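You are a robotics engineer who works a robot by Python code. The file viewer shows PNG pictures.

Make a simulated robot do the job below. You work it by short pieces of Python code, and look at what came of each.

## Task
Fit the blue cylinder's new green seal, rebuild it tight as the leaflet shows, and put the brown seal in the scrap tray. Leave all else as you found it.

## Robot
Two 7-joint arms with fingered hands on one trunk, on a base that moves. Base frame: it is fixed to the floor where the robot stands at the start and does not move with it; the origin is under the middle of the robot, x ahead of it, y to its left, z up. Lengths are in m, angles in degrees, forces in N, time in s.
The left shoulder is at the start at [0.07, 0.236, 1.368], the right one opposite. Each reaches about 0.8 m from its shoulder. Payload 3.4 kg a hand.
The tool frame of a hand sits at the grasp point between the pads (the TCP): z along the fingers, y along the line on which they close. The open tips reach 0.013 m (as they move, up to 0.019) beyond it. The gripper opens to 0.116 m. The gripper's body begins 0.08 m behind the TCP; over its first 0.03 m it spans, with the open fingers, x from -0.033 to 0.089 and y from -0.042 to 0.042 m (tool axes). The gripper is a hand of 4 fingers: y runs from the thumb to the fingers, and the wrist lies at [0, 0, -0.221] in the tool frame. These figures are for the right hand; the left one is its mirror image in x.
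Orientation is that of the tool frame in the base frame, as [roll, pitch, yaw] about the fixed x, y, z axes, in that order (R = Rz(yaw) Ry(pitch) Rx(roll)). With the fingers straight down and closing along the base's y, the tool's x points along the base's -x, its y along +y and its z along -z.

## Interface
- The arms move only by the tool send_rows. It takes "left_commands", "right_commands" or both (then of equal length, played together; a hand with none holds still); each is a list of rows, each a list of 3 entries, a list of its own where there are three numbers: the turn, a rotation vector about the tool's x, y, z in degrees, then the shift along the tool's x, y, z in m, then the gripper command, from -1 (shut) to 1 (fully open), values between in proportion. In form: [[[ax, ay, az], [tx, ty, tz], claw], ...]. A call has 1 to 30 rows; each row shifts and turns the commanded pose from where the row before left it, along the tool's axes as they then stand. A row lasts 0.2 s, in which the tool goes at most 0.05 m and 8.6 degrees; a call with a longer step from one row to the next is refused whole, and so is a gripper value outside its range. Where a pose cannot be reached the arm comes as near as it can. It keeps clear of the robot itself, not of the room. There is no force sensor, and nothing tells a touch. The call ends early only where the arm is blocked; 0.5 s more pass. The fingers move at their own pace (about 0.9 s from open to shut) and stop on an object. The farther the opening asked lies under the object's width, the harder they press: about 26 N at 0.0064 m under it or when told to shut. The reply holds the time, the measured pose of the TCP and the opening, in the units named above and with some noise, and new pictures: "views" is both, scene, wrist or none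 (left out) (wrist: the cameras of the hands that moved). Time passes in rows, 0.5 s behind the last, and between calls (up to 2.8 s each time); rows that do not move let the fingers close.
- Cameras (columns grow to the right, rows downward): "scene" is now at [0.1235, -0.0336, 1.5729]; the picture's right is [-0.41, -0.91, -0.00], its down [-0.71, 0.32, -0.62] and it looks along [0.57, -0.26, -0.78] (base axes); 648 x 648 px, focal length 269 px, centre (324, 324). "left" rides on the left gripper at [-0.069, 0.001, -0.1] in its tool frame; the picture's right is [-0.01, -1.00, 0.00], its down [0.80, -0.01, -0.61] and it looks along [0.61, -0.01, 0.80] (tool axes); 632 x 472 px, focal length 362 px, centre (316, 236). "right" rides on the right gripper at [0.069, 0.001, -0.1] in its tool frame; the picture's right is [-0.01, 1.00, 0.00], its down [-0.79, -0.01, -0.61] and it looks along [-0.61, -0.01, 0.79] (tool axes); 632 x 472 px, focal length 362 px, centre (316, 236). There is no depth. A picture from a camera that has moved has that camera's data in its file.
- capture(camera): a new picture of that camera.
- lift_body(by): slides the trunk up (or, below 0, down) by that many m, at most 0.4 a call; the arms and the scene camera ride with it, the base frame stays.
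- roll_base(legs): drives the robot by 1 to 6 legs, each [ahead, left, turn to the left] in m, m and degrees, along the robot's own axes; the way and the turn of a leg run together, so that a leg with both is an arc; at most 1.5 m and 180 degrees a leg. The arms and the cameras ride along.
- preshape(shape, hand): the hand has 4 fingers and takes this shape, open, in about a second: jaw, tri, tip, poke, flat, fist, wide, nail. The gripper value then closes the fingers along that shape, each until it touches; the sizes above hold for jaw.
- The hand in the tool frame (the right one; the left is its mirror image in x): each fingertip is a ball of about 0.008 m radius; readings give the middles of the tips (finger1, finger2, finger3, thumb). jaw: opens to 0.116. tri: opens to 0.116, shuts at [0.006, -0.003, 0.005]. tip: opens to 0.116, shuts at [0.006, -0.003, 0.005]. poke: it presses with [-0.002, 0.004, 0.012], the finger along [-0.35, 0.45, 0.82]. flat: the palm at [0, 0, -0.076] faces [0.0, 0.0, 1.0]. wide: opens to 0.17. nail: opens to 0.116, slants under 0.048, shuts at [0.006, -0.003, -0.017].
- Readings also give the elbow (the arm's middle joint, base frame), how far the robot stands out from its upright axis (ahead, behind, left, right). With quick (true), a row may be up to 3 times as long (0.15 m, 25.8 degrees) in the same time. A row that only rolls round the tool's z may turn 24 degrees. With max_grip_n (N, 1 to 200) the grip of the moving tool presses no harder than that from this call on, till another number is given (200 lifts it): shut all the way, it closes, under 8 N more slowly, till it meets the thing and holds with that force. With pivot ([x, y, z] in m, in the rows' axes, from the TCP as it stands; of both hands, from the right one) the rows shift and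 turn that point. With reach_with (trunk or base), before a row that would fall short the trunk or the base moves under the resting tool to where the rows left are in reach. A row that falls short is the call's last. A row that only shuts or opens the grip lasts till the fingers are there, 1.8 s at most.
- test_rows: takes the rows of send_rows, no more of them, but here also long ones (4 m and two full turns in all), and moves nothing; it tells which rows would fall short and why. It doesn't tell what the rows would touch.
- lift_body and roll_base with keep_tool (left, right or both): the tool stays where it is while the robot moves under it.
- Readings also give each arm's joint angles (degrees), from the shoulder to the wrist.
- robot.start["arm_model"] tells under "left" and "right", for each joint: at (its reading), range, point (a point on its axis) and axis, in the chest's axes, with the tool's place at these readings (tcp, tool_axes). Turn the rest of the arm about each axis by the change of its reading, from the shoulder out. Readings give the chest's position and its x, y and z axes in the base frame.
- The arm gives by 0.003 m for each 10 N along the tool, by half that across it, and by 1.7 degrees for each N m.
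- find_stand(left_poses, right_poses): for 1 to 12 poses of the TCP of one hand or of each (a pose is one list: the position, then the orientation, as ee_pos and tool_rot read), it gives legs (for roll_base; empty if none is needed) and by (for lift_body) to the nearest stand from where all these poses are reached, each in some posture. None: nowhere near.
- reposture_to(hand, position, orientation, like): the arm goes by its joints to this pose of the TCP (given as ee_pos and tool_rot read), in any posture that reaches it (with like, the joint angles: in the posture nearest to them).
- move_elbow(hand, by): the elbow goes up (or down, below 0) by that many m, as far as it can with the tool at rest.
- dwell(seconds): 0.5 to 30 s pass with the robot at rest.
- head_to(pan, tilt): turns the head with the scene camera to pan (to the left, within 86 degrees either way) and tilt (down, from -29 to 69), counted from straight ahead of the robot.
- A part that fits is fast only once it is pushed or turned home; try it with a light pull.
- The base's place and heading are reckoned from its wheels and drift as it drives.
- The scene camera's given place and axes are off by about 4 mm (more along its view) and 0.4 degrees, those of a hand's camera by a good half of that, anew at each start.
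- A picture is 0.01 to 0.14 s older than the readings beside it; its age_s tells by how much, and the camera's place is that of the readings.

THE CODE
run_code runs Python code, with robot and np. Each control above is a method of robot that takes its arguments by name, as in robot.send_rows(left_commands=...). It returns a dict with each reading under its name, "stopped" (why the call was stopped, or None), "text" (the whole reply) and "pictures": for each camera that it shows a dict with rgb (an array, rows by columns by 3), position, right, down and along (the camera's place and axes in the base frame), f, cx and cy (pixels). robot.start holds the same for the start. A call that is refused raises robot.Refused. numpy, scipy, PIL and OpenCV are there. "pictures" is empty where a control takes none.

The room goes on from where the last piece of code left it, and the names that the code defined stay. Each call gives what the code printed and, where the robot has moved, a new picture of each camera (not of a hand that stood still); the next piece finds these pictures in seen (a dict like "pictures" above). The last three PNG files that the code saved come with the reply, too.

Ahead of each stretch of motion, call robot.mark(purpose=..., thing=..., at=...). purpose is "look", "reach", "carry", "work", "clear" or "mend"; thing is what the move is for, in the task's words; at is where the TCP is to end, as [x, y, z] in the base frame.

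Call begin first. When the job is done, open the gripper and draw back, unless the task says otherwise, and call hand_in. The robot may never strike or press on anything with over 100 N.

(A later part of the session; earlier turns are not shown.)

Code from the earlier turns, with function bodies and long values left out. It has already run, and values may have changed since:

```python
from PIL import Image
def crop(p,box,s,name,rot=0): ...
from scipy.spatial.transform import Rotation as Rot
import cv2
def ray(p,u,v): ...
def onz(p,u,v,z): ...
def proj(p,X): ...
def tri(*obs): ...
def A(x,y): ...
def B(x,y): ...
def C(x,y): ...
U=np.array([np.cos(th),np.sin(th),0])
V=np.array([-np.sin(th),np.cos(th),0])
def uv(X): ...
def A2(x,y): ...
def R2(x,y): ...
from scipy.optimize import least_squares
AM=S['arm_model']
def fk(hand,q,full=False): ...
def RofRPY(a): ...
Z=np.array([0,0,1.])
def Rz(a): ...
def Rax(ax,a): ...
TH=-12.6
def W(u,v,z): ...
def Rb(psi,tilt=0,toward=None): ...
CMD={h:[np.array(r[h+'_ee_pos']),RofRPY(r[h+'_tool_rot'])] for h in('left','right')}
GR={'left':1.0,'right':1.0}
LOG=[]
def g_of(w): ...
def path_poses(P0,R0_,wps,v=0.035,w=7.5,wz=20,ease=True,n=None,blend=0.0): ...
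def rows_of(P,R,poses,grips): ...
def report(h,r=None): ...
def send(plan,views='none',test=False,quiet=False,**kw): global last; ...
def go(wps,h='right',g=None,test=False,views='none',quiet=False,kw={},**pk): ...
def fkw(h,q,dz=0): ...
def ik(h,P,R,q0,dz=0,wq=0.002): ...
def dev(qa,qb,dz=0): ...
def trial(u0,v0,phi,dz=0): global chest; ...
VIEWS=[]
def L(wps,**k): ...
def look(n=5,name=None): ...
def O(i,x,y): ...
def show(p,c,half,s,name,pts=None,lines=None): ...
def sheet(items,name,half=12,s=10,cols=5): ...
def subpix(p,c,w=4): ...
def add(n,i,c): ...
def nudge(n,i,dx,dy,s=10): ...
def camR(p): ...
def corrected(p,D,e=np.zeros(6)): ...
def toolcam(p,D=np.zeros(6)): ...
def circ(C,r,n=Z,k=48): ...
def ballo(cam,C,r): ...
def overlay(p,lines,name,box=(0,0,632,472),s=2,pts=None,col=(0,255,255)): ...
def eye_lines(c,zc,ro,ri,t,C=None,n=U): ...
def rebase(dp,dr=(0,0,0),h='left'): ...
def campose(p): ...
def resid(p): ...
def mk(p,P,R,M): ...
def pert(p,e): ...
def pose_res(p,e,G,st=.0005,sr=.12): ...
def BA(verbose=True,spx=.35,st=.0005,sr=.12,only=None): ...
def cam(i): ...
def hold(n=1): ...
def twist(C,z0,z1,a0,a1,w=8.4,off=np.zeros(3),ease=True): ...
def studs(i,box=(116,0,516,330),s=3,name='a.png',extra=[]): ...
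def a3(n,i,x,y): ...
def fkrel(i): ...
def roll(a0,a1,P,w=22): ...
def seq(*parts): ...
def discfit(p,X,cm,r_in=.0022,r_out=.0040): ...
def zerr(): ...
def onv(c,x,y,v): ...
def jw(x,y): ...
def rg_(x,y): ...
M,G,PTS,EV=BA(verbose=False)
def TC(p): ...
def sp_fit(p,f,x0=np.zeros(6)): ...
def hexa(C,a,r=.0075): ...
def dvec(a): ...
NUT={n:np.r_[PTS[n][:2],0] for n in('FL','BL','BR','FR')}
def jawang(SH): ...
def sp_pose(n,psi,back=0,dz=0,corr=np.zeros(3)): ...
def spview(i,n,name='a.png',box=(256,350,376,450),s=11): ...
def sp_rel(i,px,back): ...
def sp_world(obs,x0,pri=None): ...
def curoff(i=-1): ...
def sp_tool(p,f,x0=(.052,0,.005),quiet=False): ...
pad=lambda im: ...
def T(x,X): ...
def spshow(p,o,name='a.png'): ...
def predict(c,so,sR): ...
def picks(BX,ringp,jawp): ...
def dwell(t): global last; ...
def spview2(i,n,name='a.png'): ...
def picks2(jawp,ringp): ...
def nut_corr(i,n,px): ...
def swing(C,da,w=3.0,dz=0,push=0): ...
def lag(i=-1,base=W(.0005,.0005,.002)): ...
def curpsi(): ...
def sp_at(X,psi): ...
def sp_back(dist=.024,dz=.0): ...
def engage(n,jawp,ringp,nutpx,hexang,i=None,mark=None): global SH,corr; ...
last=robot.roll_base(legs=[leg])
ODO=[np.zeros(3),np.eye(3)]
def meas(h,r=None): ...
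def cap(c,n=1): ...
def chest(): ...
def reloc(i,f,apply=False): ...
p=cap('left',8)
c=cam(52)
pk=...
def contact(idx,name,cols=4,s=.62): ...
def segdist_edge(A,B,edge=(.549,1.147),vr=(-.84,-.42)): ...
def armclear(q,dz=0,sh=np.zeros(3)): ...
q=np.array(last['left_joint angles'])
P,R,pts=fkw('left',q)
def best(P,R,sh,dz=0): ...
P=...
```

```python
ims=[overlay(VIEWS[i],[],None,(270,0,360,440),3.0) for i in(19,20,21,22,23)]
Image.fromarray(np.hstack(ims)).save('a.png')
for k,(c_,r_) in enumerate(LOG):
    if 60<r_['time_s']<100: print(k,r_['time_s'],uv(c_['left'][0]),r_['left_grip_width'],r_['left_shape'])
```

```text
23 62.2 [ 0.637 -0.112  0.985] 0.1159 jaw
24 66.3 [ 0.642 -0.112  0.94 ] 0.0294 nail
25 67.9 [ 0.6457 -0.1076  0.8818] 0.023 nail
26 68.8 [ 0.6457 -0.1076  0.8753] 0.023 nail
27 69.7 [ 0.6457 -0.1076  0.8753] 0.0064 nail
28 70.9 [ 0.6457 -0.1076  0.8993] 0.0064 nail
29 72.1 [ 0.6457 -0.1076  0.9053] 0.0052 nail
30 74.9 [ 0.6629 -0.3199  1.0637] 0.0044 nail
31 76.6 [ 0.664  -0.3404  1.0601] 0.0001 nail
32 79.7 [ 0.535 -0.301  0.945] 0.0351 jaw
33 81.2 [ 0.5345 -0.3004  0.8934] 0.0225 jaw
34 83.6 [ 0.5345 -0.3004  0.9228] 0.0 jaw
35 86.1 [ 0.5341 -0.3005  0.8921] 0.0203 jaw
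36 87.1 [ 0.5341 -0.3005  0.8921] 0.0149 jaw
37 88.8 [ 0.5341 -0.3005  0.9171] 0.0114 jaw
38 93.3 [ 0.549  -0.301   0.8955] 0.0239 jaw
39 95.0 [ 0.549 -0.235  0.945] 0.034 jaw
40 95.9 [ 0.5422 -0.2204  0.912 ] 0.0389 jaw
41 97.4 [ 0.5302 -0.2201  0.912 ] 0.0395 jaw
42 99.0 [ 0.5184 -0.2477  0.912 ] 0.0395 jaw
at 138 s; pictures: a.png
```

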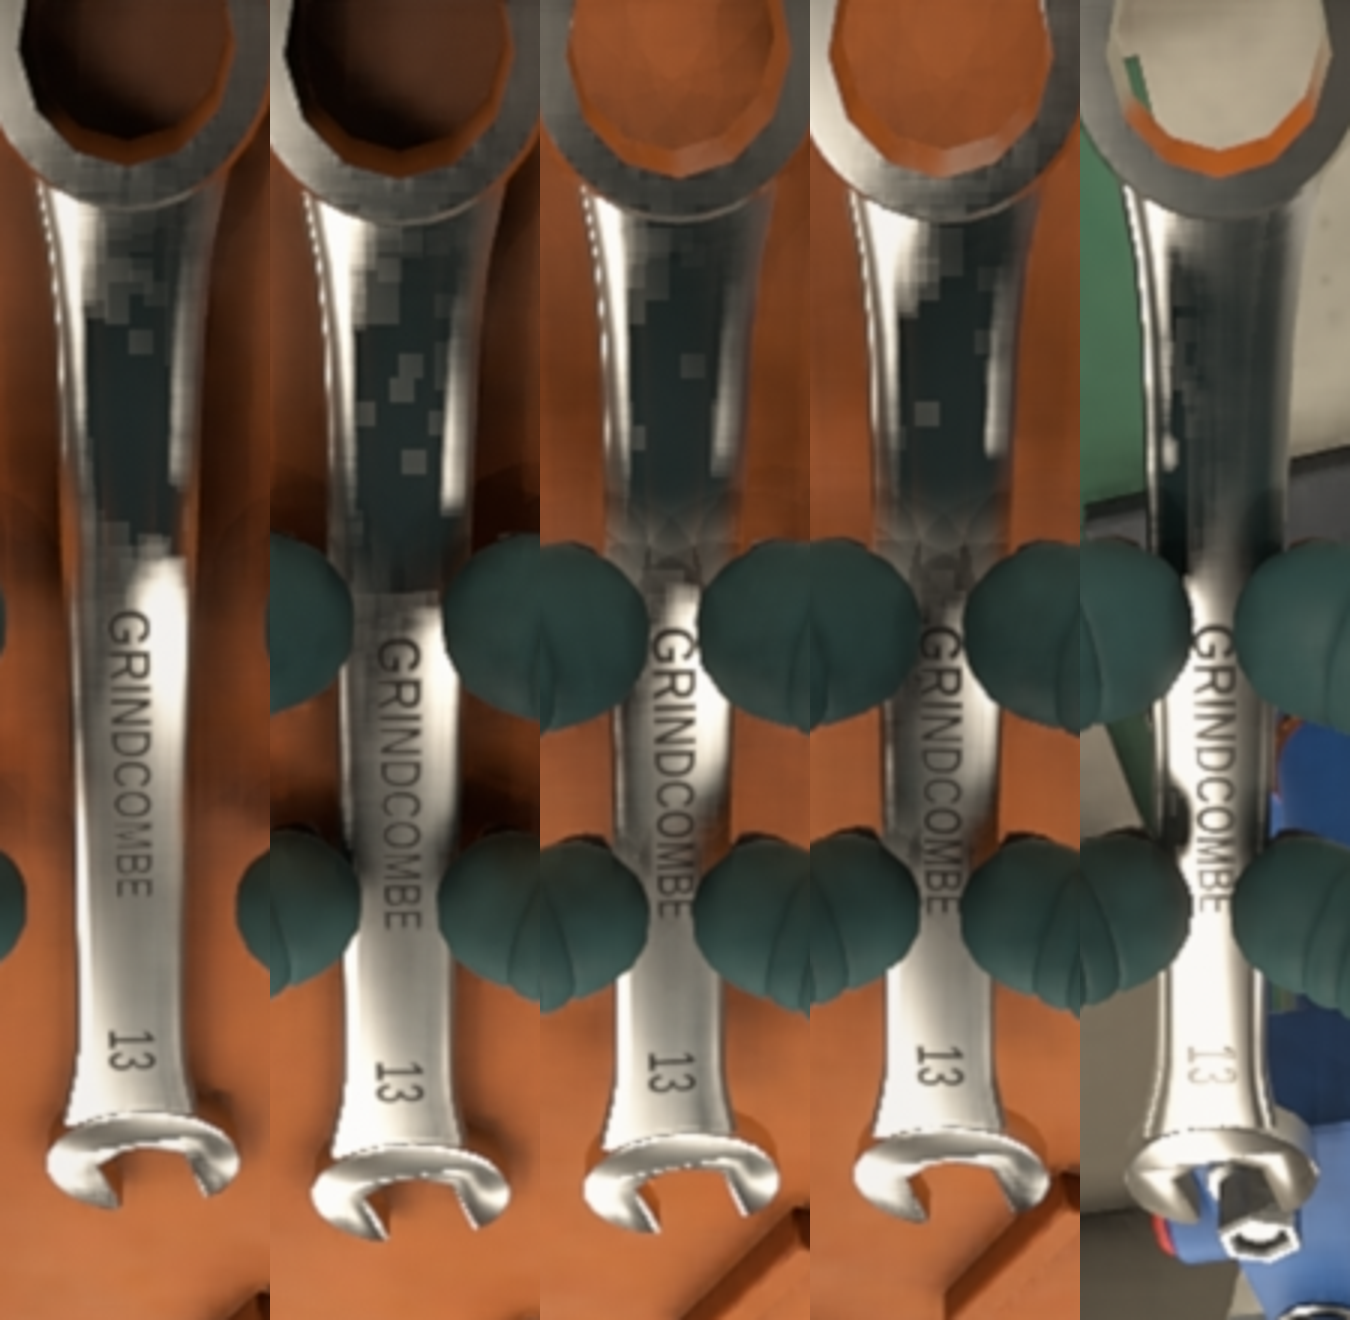

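```python
robot.mark(purpose='mend',thing='dropped spanner behind the leaflet',at=W(.615,-.64,1.089).tolist())
def shift_base(du,dv,keep=None):
    global last
    h=np.radians(last['robot x, y, heading'][2]); d=U*du+V*dv
    leg=[float(d[0]*np.cos(h)+d[1]*np.sin(h)),float(-d[0]*np.sin(h)+d[1]*np.cos(h)),0]
    last=robot.roll_base(legs=[leg],**({'keep_tool':keep} if keep else {})); print(last['stopped'],last['robot x, y, heading'],'chest',uv(chest()[0]))
shift_base(0,-.10,'left'); report('left')
last=robot.move_elbow(hand='left',by=.2); print(last['stopped']); report('left')
def elb():
    e=ODO[1]@np.array(last['left_elbow'])+ODO[0]; P,R=meas('left'); wr=P-R[:,2]*.221
    print('elbow',uv(e).round(3),'wrist',uv(wr).round(3),'forearm-leaflet',round(segdist_edge(e,wr),3))
elb(); p=look(6,'a.png')
```

```text
None [-0.049, -0.763, -24.8] chest [ 0.1181 -0.7525  1.3724]
left uvz [ 0.6147 -0.6393  1.0885] err mm [-0.3 -2.6  1.4] rot err [-0.18  0.08 -0.14] w 0.0116 q [74.8, 53.3, -82.2, 105.3, -99.9, 87.9, -127.4] chest z 1.3724 
None
left uvz [ 0.6153 -0.6401  1.0897] err mm [ 0.3 -3.4  2.6] rot err [-0.18  0.08 -0.14] w 0.0116 q [125.1, 36.1, -146.3, 105.4, -66.7, 53.0, -131.6] chest z 1.3711 
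elbow [ 0.461 -0.436  1.484] wrist [ 0.615 -0.639  1.311] forearm-leaflet 0.177
view 53
at 143 s; pictures: scene, right, a.png
```

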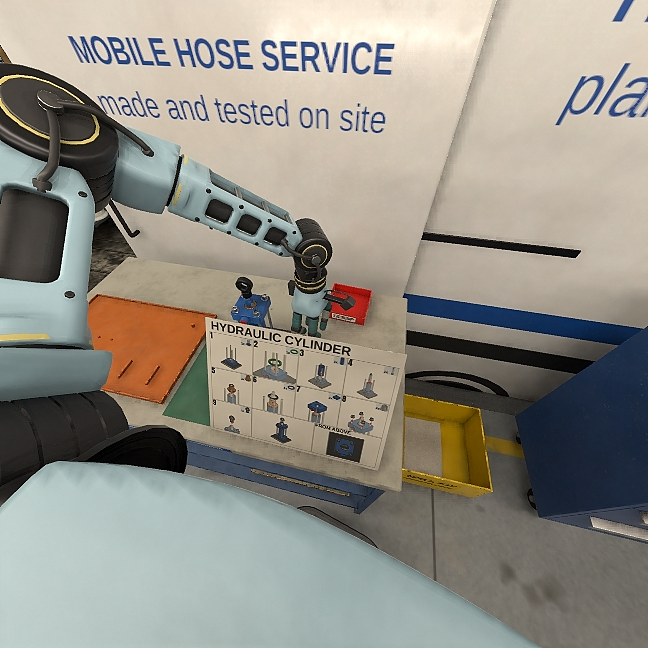

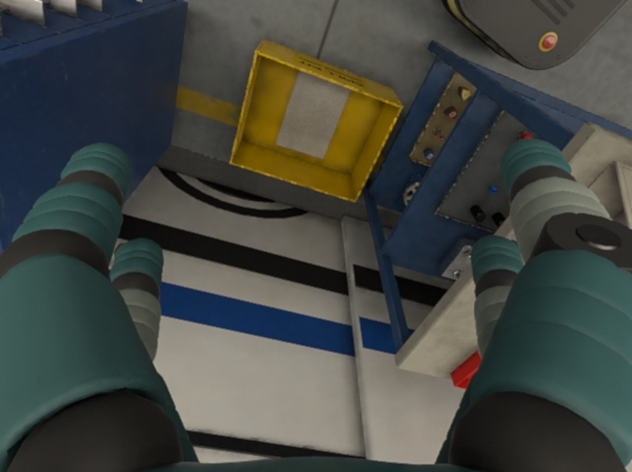

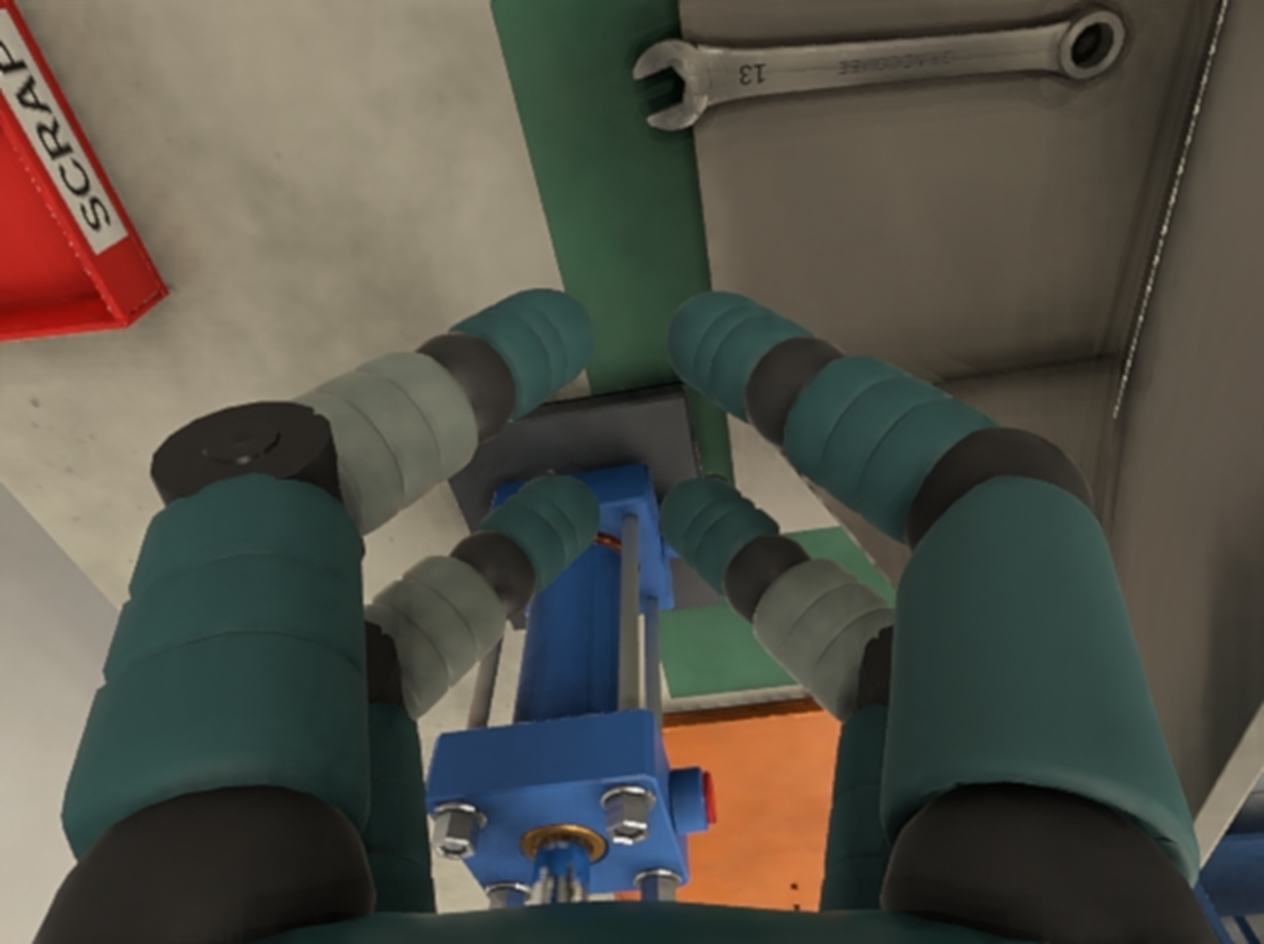

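```python
p=VIEWS[53]
ims=[overlay(p,[],None,(x-16,y-16,x+16,y+16),14) for (x,y) in[(314,417),(227,424),(336,350),(336,42),(545,22),(376,37)]]
Image.fromarray(np.vstack([np.hstack(ims[:3]),np.hstack(ims[3:])])).save('a.png')
```

```text
at 143 s; pictures: a.png
```

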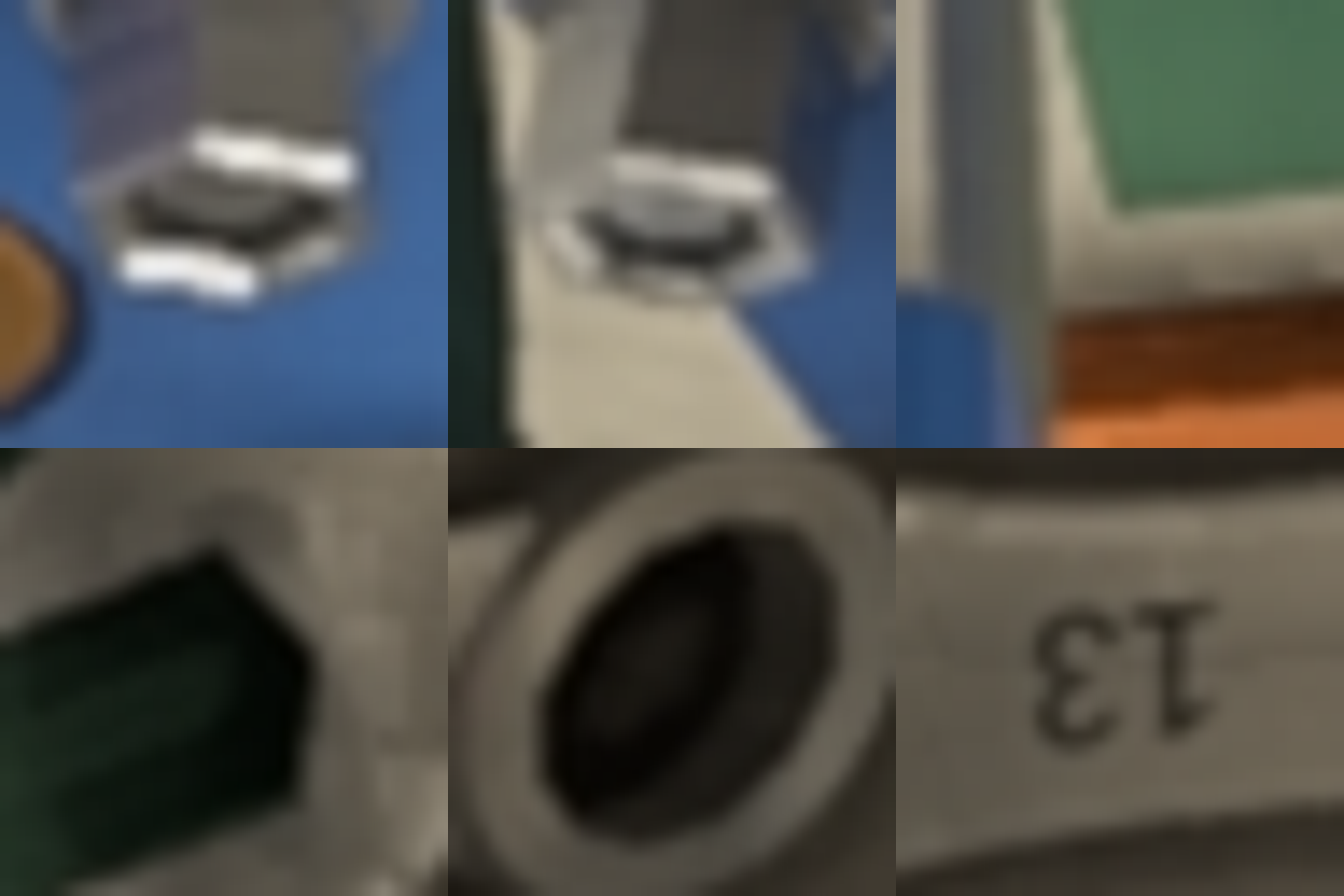

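```python
for n in NUT: PTS['n'+n]=NUT[n]+Z*1.0755
f53=dict(nFR=(298+228/14,401+215/14,.6),nBR=(211+(676-448)/14,408+230/14,.6),matBL=(320+(1118-896)/14,334+216/14,.7))
reloc(53,f53,True)
c=cam(53)
fs=dict(sA=(320+218/14,26+(545-448)/14),sC=(320+297/14,26+(803-448)/14),sB=(320+318/14,26+(660-448)/14),rc=(529+(690-448)/14,6+(678-448)/14),s1=(360+(1218-896)/14,21+(603-448)/14))
SP=sp_world([(c,fs)],np.r_[W(.59,-.66,.887),0,0,np.radians(174+TH)],lambda x,T:[x[3]/.01,(x[4]+.012)/.01])
def spw(x,y=0,z=0): return SP[0]+SP[1]@np.array([x,y,z])
print(uv(spw(0)),uv(spw(.026)),uv(spw(.15)))
```

```text
shift mm [-1.   0.5 -0. ] rot [ 0.    0.   -0.09] res [-0.  -0.   0.  -0.   0.   0.1 -0.   0.   0. ]
true [ 0.613  -0.6404  1.0896] cmd [ 0.615  -0.6368  1.0871] rot vs cmd [-0.19  0.06 -0.19]
res 4.5 origin [ 0.5957 -0.6622  0.8877] rpy [  0.0873  -0.0804 173.2026]
[ 0.5957 -0.6622  0.8877] [ 0.5699 -0.6591  0.8877] [ 0.4468 -0.6445  0.8879]
at 143 s; pictures: none, as the robot has not moved
```

```python
az=173.2
R1=Rb(az-180,24,az); P1=W(.605,-.663,.985)
robot.mark(purpose='mend',thing='dropped spanner behind the leaflet',at=P1.tolist())
wps=[(W(.625,-.65,1.06),Rb(-60,8,az)),(P1,R1)]
poses=path_poses(*CMD['left'],wps,v=.025,w=8.3,blend=1.5)
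t=send(seq((poses,g_of(.026))),test=True)
if 'every row' in t['text']:
    send(seq((poses,g_of(.026)))); elb(); p=look(6,'a.png')
```

```text
every row is in reach
left fingertips at the last pose, as now bent (base frame): [[0.465, -0.771, 0.975], [0.432, -0.76, 0.991], [0.424, -0.786, 0.992], [0.456, -0.796, 0.977]]
left uvz [ 0.6068 -0.6627  0.988 ] err mm [1.8 0.3 3. ] rot err [-0.07  0.34 -0.14] w 0.0259 q [89.0, 26.3, -124.9, 67.3, -59.1, 76.1, -54.3] chest z 1.3688 
elbow [ 0.502 -0.495  1.349] wrist [ 0.697 -0.673  1.189] forearm-leaflet 0.127
view 54
at 146 s; pictures: scene, left, a.png
```

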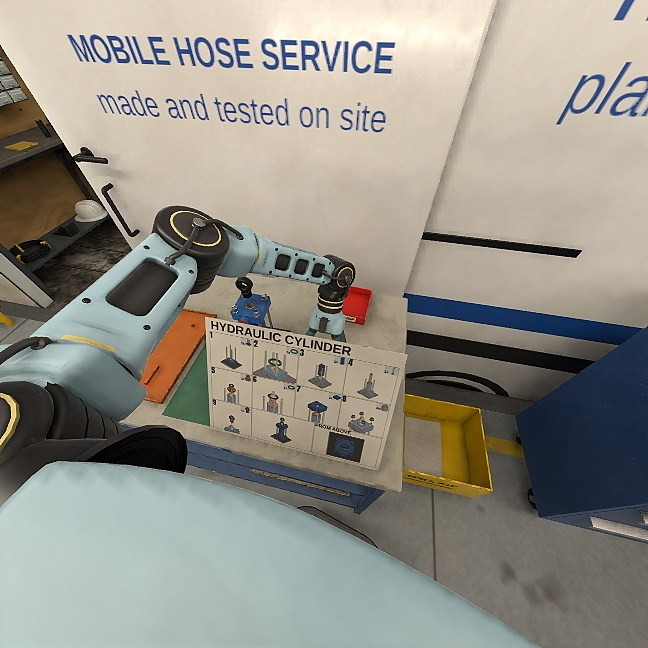

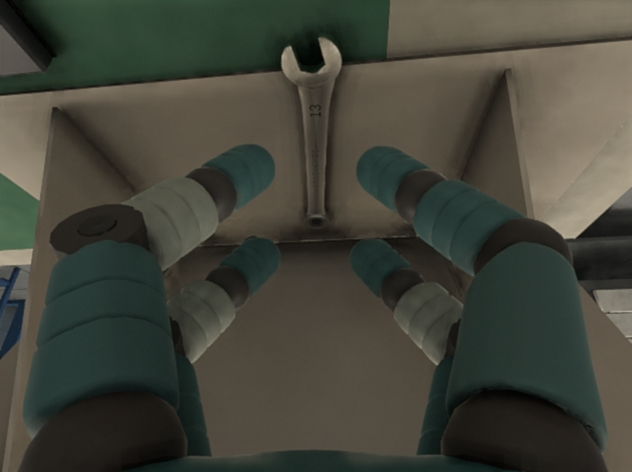

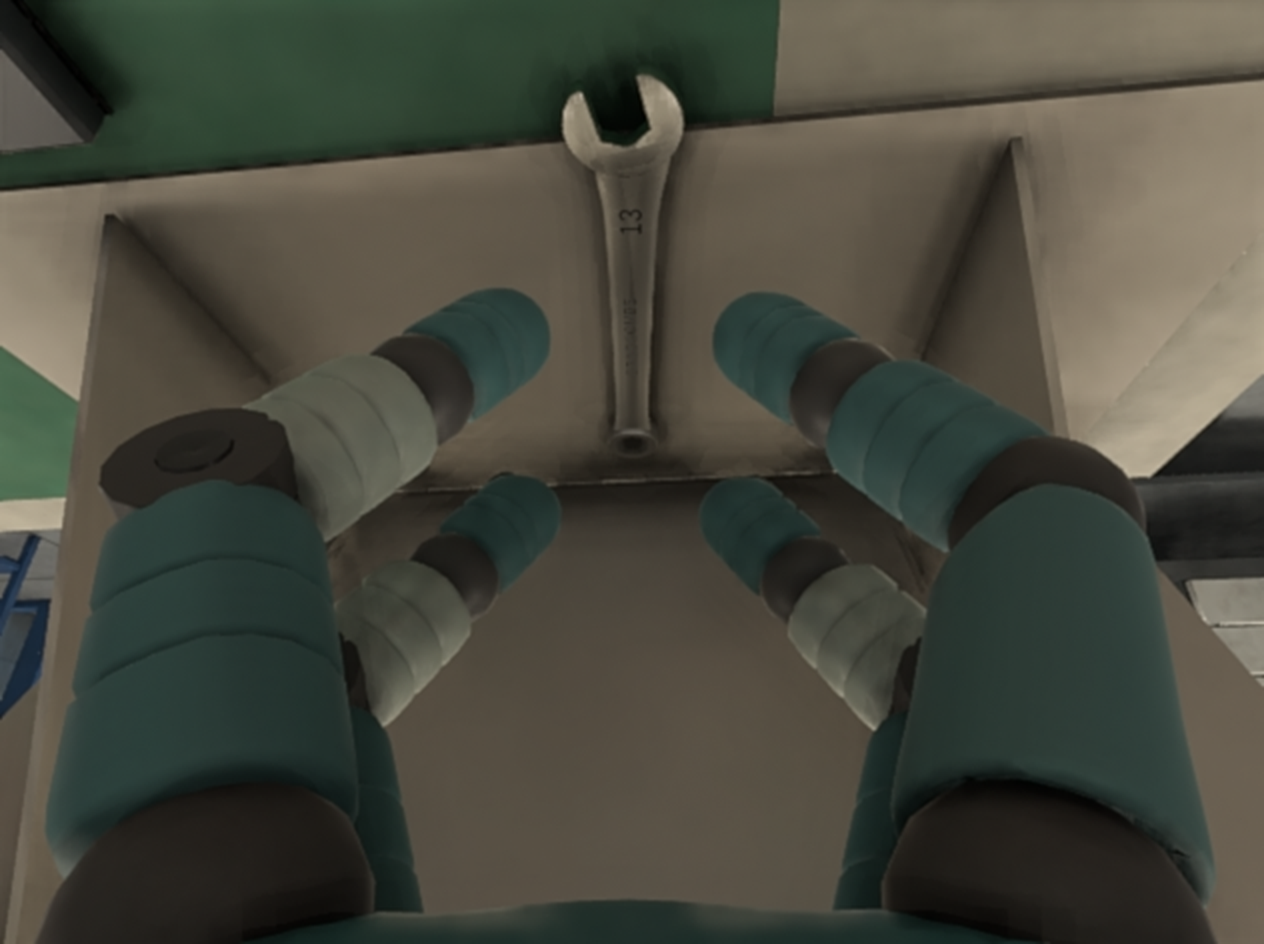

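```python
def swivel(r=None):
    r=r or last; P,R,pts=fkw('left',r['left_joint angles']); s,e,w=pts[1],pts[3],P-R[:,2]*.221
    a=(w-s)/np.linalg.norm(w-s); o=e-s-a*((e-s)@a); up=Z-a*(Z@a); up/=np.linalg.norm(up); lf=np.cross(up,a)
    return round(np.degrees(np.arctan2(o@lf,o@up)),1),round(np.linalg.norm(o),3),round(np.linalg.norm(w-s),3)
print(swivel({'left_joint angles':VIEWS[51]['q']}),swivel({'left_joint angles':VIEWS[53]['q']}),swivel())
p=VIEWS[54]
g=overlay(p,[],None,(270,25,350,125),10); g2=overlay(p,[],None,(290,195,340,245),10)
Image.fromarray(np.clip(np.hstack([g,np.vstack([g2,g2*0])])*1.6,0,255).astype(np.uint8)).save('a.png')
```

```text
(np.float64(97.9), np.float64(0.193), np.float64(0.432)) (np.float64(48.1), np.float64(0.211), np.float64(0.396)) (np.float64(60.5), np.float64(0.136), np.float64(0.512))
at 146 s; pictures: a.png
```

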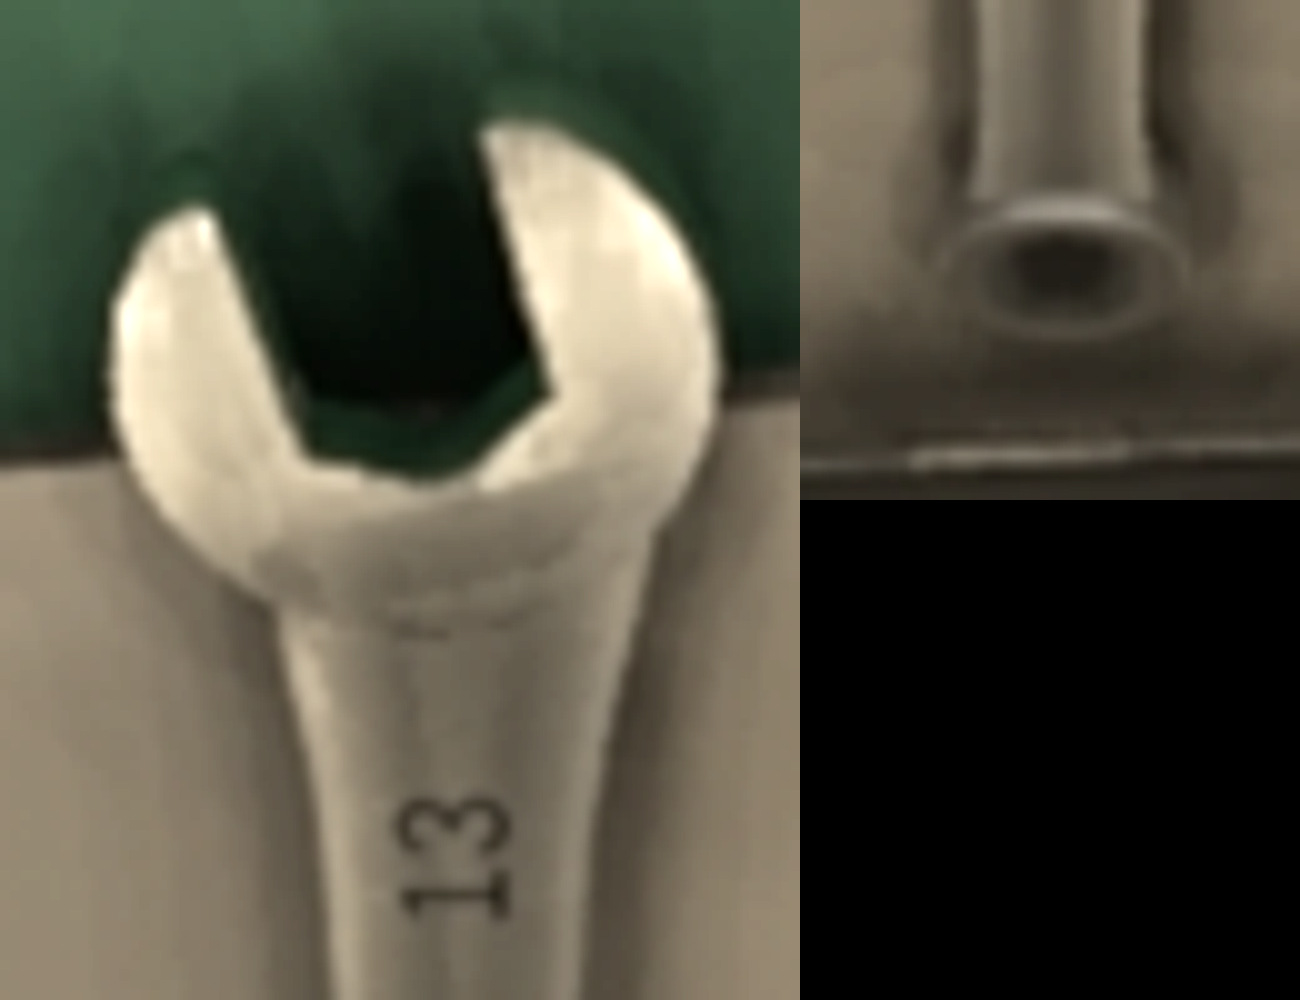

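```python
VIEWS[54]['load']=4; c4=cam(54)
f4=dict(sA=(270+55.7,25+39.6),sC=(270+30.5,25+46.0),sTA=(270+48.3,25+13.0),sTC=(270+21.3,25+21.0),rc=(290+26.4,195+27.5))
SP=sp_world([(c,fs),(c4,f4)],np.r_[W(.59,-.66,.887),0,0,np.radians(174+TH)],lambda x,T:[x[3]/.01,(x[4]+.012)/.01])
print(uv(spw(0)),uv(spw(.026)),uv(spw(.15)))
X,e=tri((c,*fs['sA']),(c4,*f4['sA'])); print(uv(X),e); X,e=tri((c,*fs['rc']),(c4,*f4['rc'])); print(uv(X),e)
print('foot edge',uv(onz(c4,270,25+47.0,.885)),uv(onz(c4,270,25+47.0,.886)),'bottom',uv(onz(c4,270,25+43.0,.881)))
```

```text
res 5.3 origin [ 0.5957 -0.6628  0.8861] rpy [  0.3196  -0.5819 173.1073]
[ 0.5957 -0.6628  0.8861] [ 0.5699 -0.6596  0.8863] [ 0.4468 -0.6448  0.8876]
[ 0.5937 -0.6662  0.8895] [0.0006, 0.0006]
[ 0.4467 -0.645   0.8926] [0.0006, 0.0006]
foot edge [ 0.5895 -0.6375  0.885 ] [ 0.5902 -0.6378  0.886 ] bottom [ 0.5889 -0.6371  0.881 ]
at 146 s; pictures: none, as the robot has not moved
```

```python
bias=W(.0015,.0003,.0025); az=173.1
NP=np.array([-.019,0,.0045])
def near_at(X,R): return (np.array(X)-R@NP-bias,R)
R2=Rb(az-180,29,az); X=spw(.032); X[2]=.8937
t2=near_at(X,R2); t1=near_at(X+W(.006,0,.02),R2)
robot.mark(purpose='mend',thing='dropped spanner: finger pair round its neck',at=t2[0].tolist())
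poses=path_poses(*CMD['left'],[t1,t2],v=.02,blend=.7)
t=send(seq((poses,g_of(.026))),test=True)
if 'every row' in t['text']:
    send(seq((poses,g_of(.026)))); elb(); print(swivel()); p=look(6,'a.png'); print(uv(campose(p)[0]+campose(p)[1]@NP),uv(X))
```

```text
every row is in reach
left fingertips at the last pose, as now bent (base frame): [[0.412, -0.747, 0.893], [0.381, -0.735, 0.912], [0.367, -0.775, 0.913], [0.398, -0.786, 0.895]]
left uvz [ 0.5473 -0.6567  0.9063] err mm [-0.9  0.8  2. ] rot err [ 0.03  0.09 -0.02] w 0.0259 q [77.1, 25.3, -124.1, 65.9, -62.4, 71.0, -53.7] chest z 1.372 
elbow [ 0.496 -0.495  1.294] wrist [ 0.654 -0.67   1.099] forearm-leaflet 0.051
(np.float64(62.1), np.float64(0.133), np.float64(0.516))
view 55
[ 0.5621 -0.6581  0.8934] [ 0.564  -0.6589  0.8937]
at 148 s; pictures: scene, left, a.png
```

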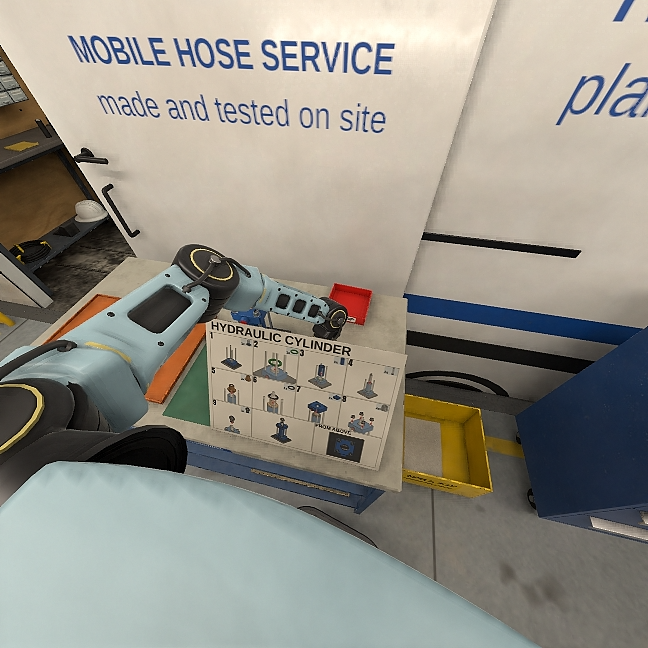

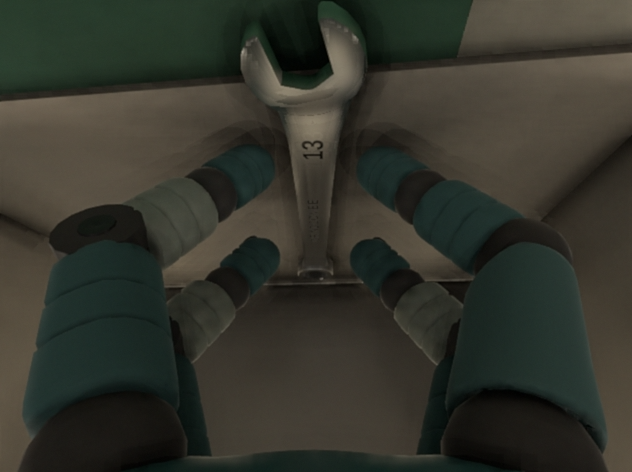

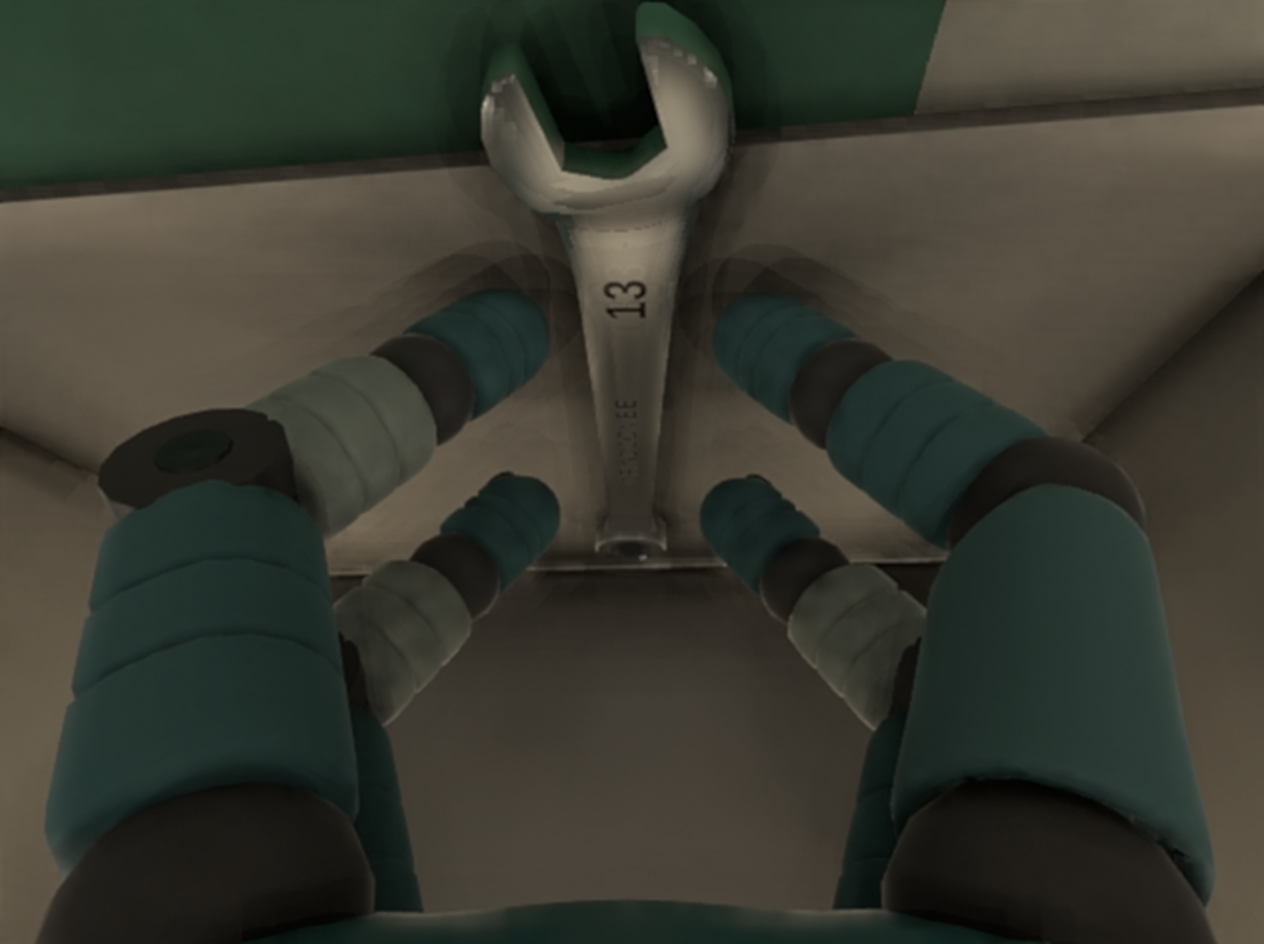

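```python
bias=W(0,.0005,.002)
wps=[near_at(W(.60,-.660,.8935),Rb(-6,25,174)),near_at(W(.625,-.660,.8902),Rb(-5,20,175)),near_at(W(.724,-.657,.8900),Rb(-2,1,178))]
robot.mark(purpose='mend',thing='dropped spanner: draw it out from under the leaflet',at=wps[-1][0].tolist())
poses=path_poses(*CMD['left'],wps,v=.012,w=4)
t=send(seq((hold(1),g_of(.014)),(poses,g_of(.014))),test=True)
if 'every row' in t['text']:
    send(seq((hold(1),g_of(.014)),(poses,g_of(.014)))); elb(); print(swivel()); p=look(6,'a.png'); print(uv(campose(p)[0]+campose(p)[1]@NP))
```

```text
every row is in reach
left fingertips at the last pose, as now bent (base frame): [[0.569, -0.779, 0.89], [0.532, -0.77, 0.891], [0.522, -0.81, 0.892], [0.557, -0.82, 0.891]]
left uvz [ 0.7065 -0.6555  0.8952] err mm [1.4 1.3 2.4] rot err [-0.05  0.22 -0.02] w 0.015 q [75.9, 19.9, -122.8, 47.4, -72.2, 54.2, -54.3] chest z 1.372 
elbow [ 0.495 -0.521  1.291] wrist [ 0.711 -0.655  1.116] forearm-leaflet 0.078
(np.float64(60.1), np.float64(0.09), np.float64(0.552))
view 56
[ 0.7263 -0.6577  0.8905]
at 152 s; pictures: scene, left, a.png
```

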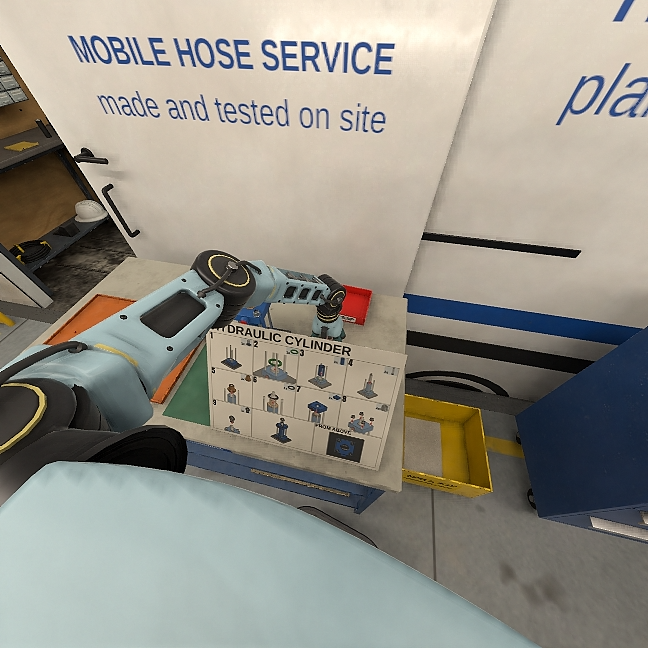

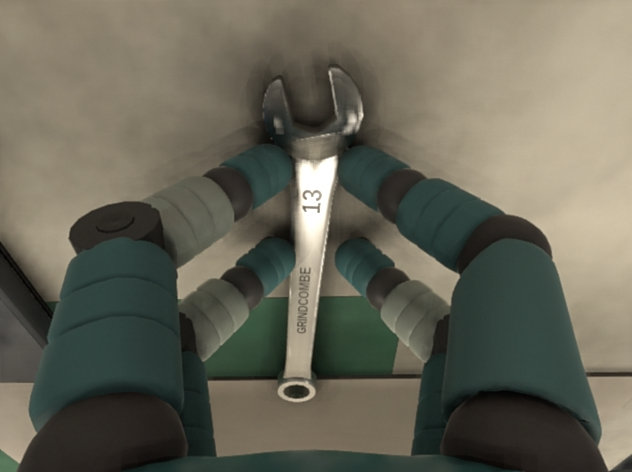

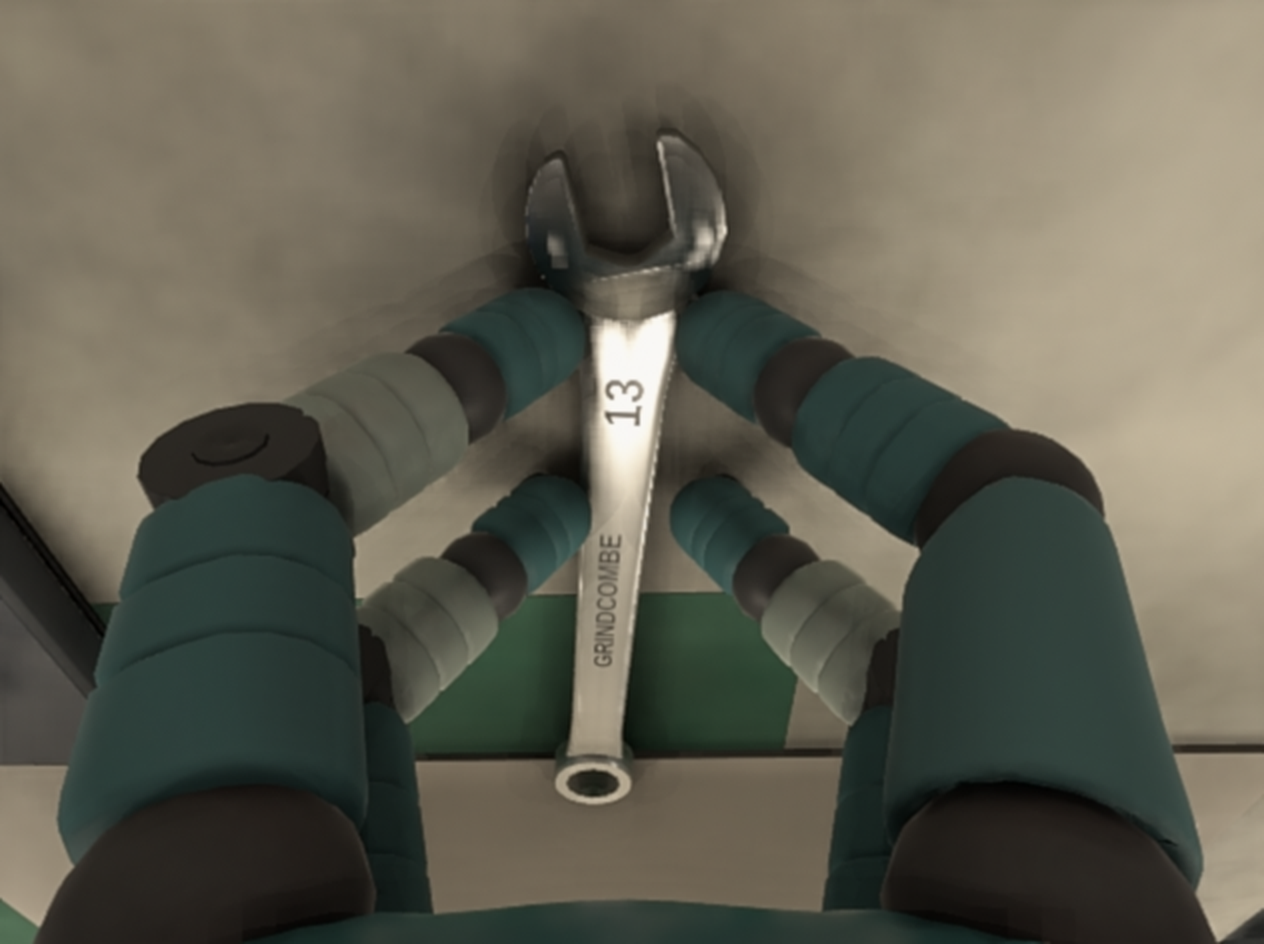

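```python
p=VIEWS[56]; p['load']=4; c=cam(56)
g=overlay(p,[],None,(255,55,375,175),7); g2=overlay(p,[],None,(267,350,327,410),14)
Image.fromarray(np.clip(np.hstack([g,g2])*1.2,0,255).astype(np.uint8)).save('a.png')
```

```text
at 152 s; pictures: a.png
```

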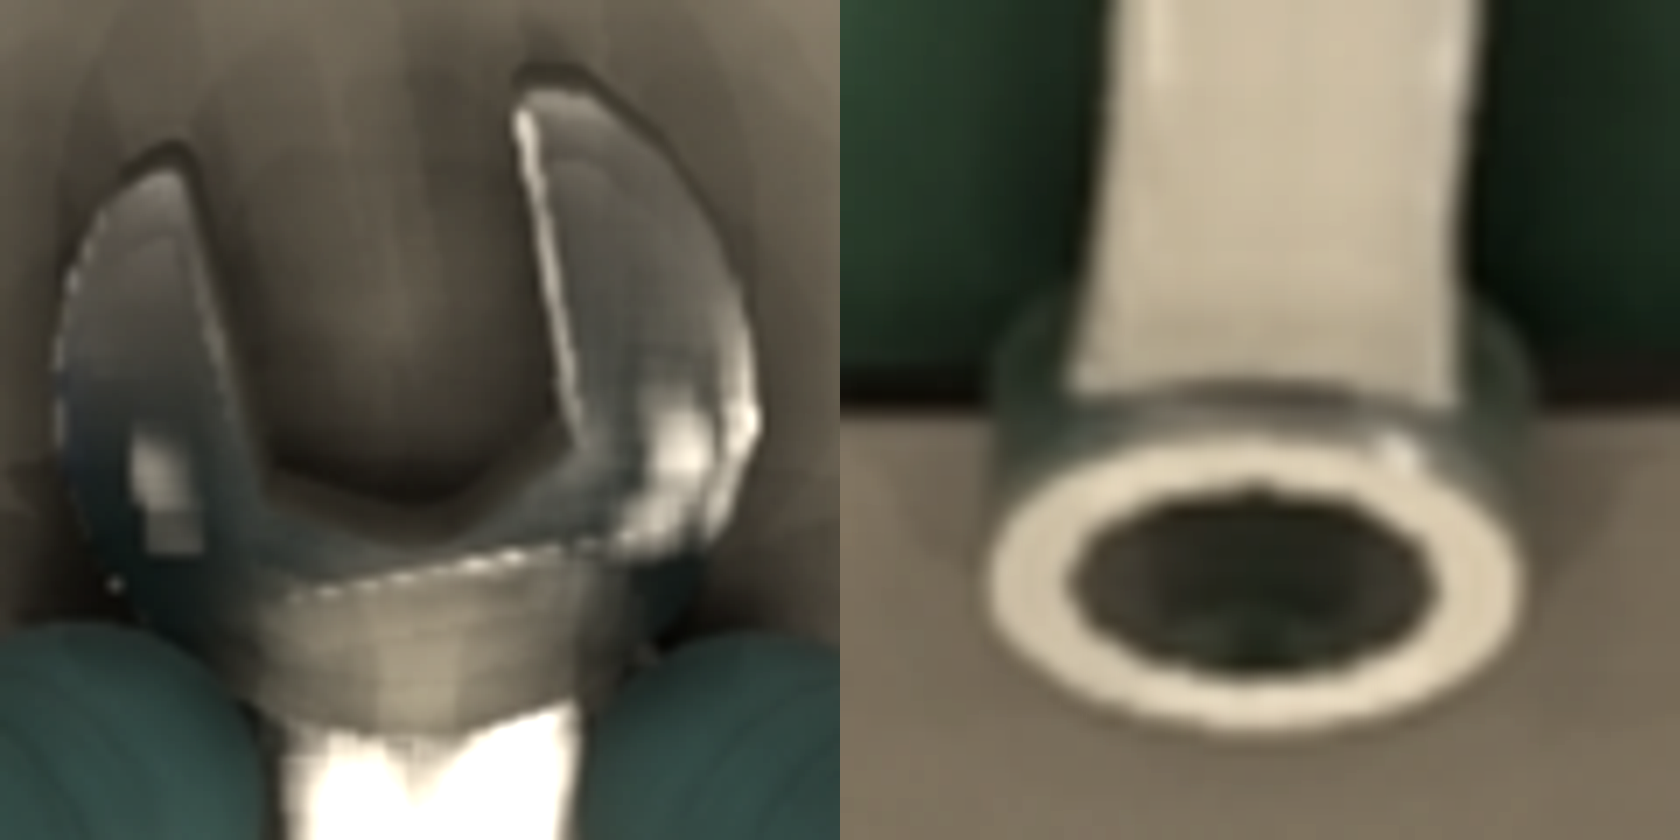

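```python
f6=dict(sA=(255+578/7,55+452/7),sC=(255+265/7,55+505/7),sTA=(255+520/7,55+105/7),sTC=(255+183/7,55+178/7),rR=(267+228/14,350+582/14),rL=(267+600/14,350+590/14))
SP=sp_world([(c,f6)],np.r_[W(.74,-.66,.883),0,0,np.radians(174+TH)],lambda x,T:[x[3]/.02,(x[4]+.04)/.015])
az=np.degrees(np.arctan2(SP[1][:,0]@V,SP[1][:,0]@U)); X=spw(.069); print(uv(X),az)
R3=Rb(az-180); Pn=np.r_[(X-W(.0008,.0008,0))[:2],.8695]
robot.mark(purpose='mend',thing='dropped spanner: pinch it at its middle',at=Pn.tolist())
L([(CMD['left'][0]+W(-.008,0,.012),CMD['left'][1]),(np.r_[(Pn+W(.008,0,0))[:2],.925],R3)],v=.018,g=g_of(.024),blend=.5)
last=robot.preshape(shape='nail',hand='left'); GR['left']=1.0; report('left'); elb()
send(seq((hold(1),g_of(.026)),(path_poses(*CMD['left'],[(Pn+Z*.009,R3)],v=.018),g_of(.026))))
elb(); print(swivel()); p=look(6,'a.png')
```

```text
res 3.6 origin [ 0.7415 -0.6602  0.8839] rpy [  0.9112  -1.3068 173.5964]
[ 0.6729 -0.6525  0.8855] 173.5964130189687
left uvz [ 0.6801 -0.6523  0.9256] err mm [-0.   1.   0.6] rot err [-0.22 -0.03  0.19] w 0.0256 q [84.9, 28.4, -126.6, 68.5, -78.6, 51.8, -46.2] chest z 1.3719 
left uvz [ 0.6799 -0.6523  0.9255] err mm [-0.3  1.   0.5] rot err [-0.22 -0.03  0.19] w 0.1142 q [84.8, 28.3, -126.5, 68.4, -78.5, 51.9, -46.2] chest z 1.3719 
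elbow [ 0.499 -0.483  1.331] wrist [ 0.68  -0.651  1.146] forearm-leaflet 0.093
left uvz [ 0.6739 -0.6526  0.8802] err mm [1.8 0.7 1.7] rot err [-0.22 -0.03  0.19] w 0.0254 q [77.8, 25.0, -126.2, 61.3, -78.9, 48.2, -48.0] chest z 1.3719 
elbow [ 0.495 -0.498  1.301] wrist [ 0.674 -0.652  1.101] forearm-leaflet 0.063
(np.float64(58.8), np.float64(0.122), np.float64(0.526))
view 57
at 158 s; pictures: scene, left, a.png
```

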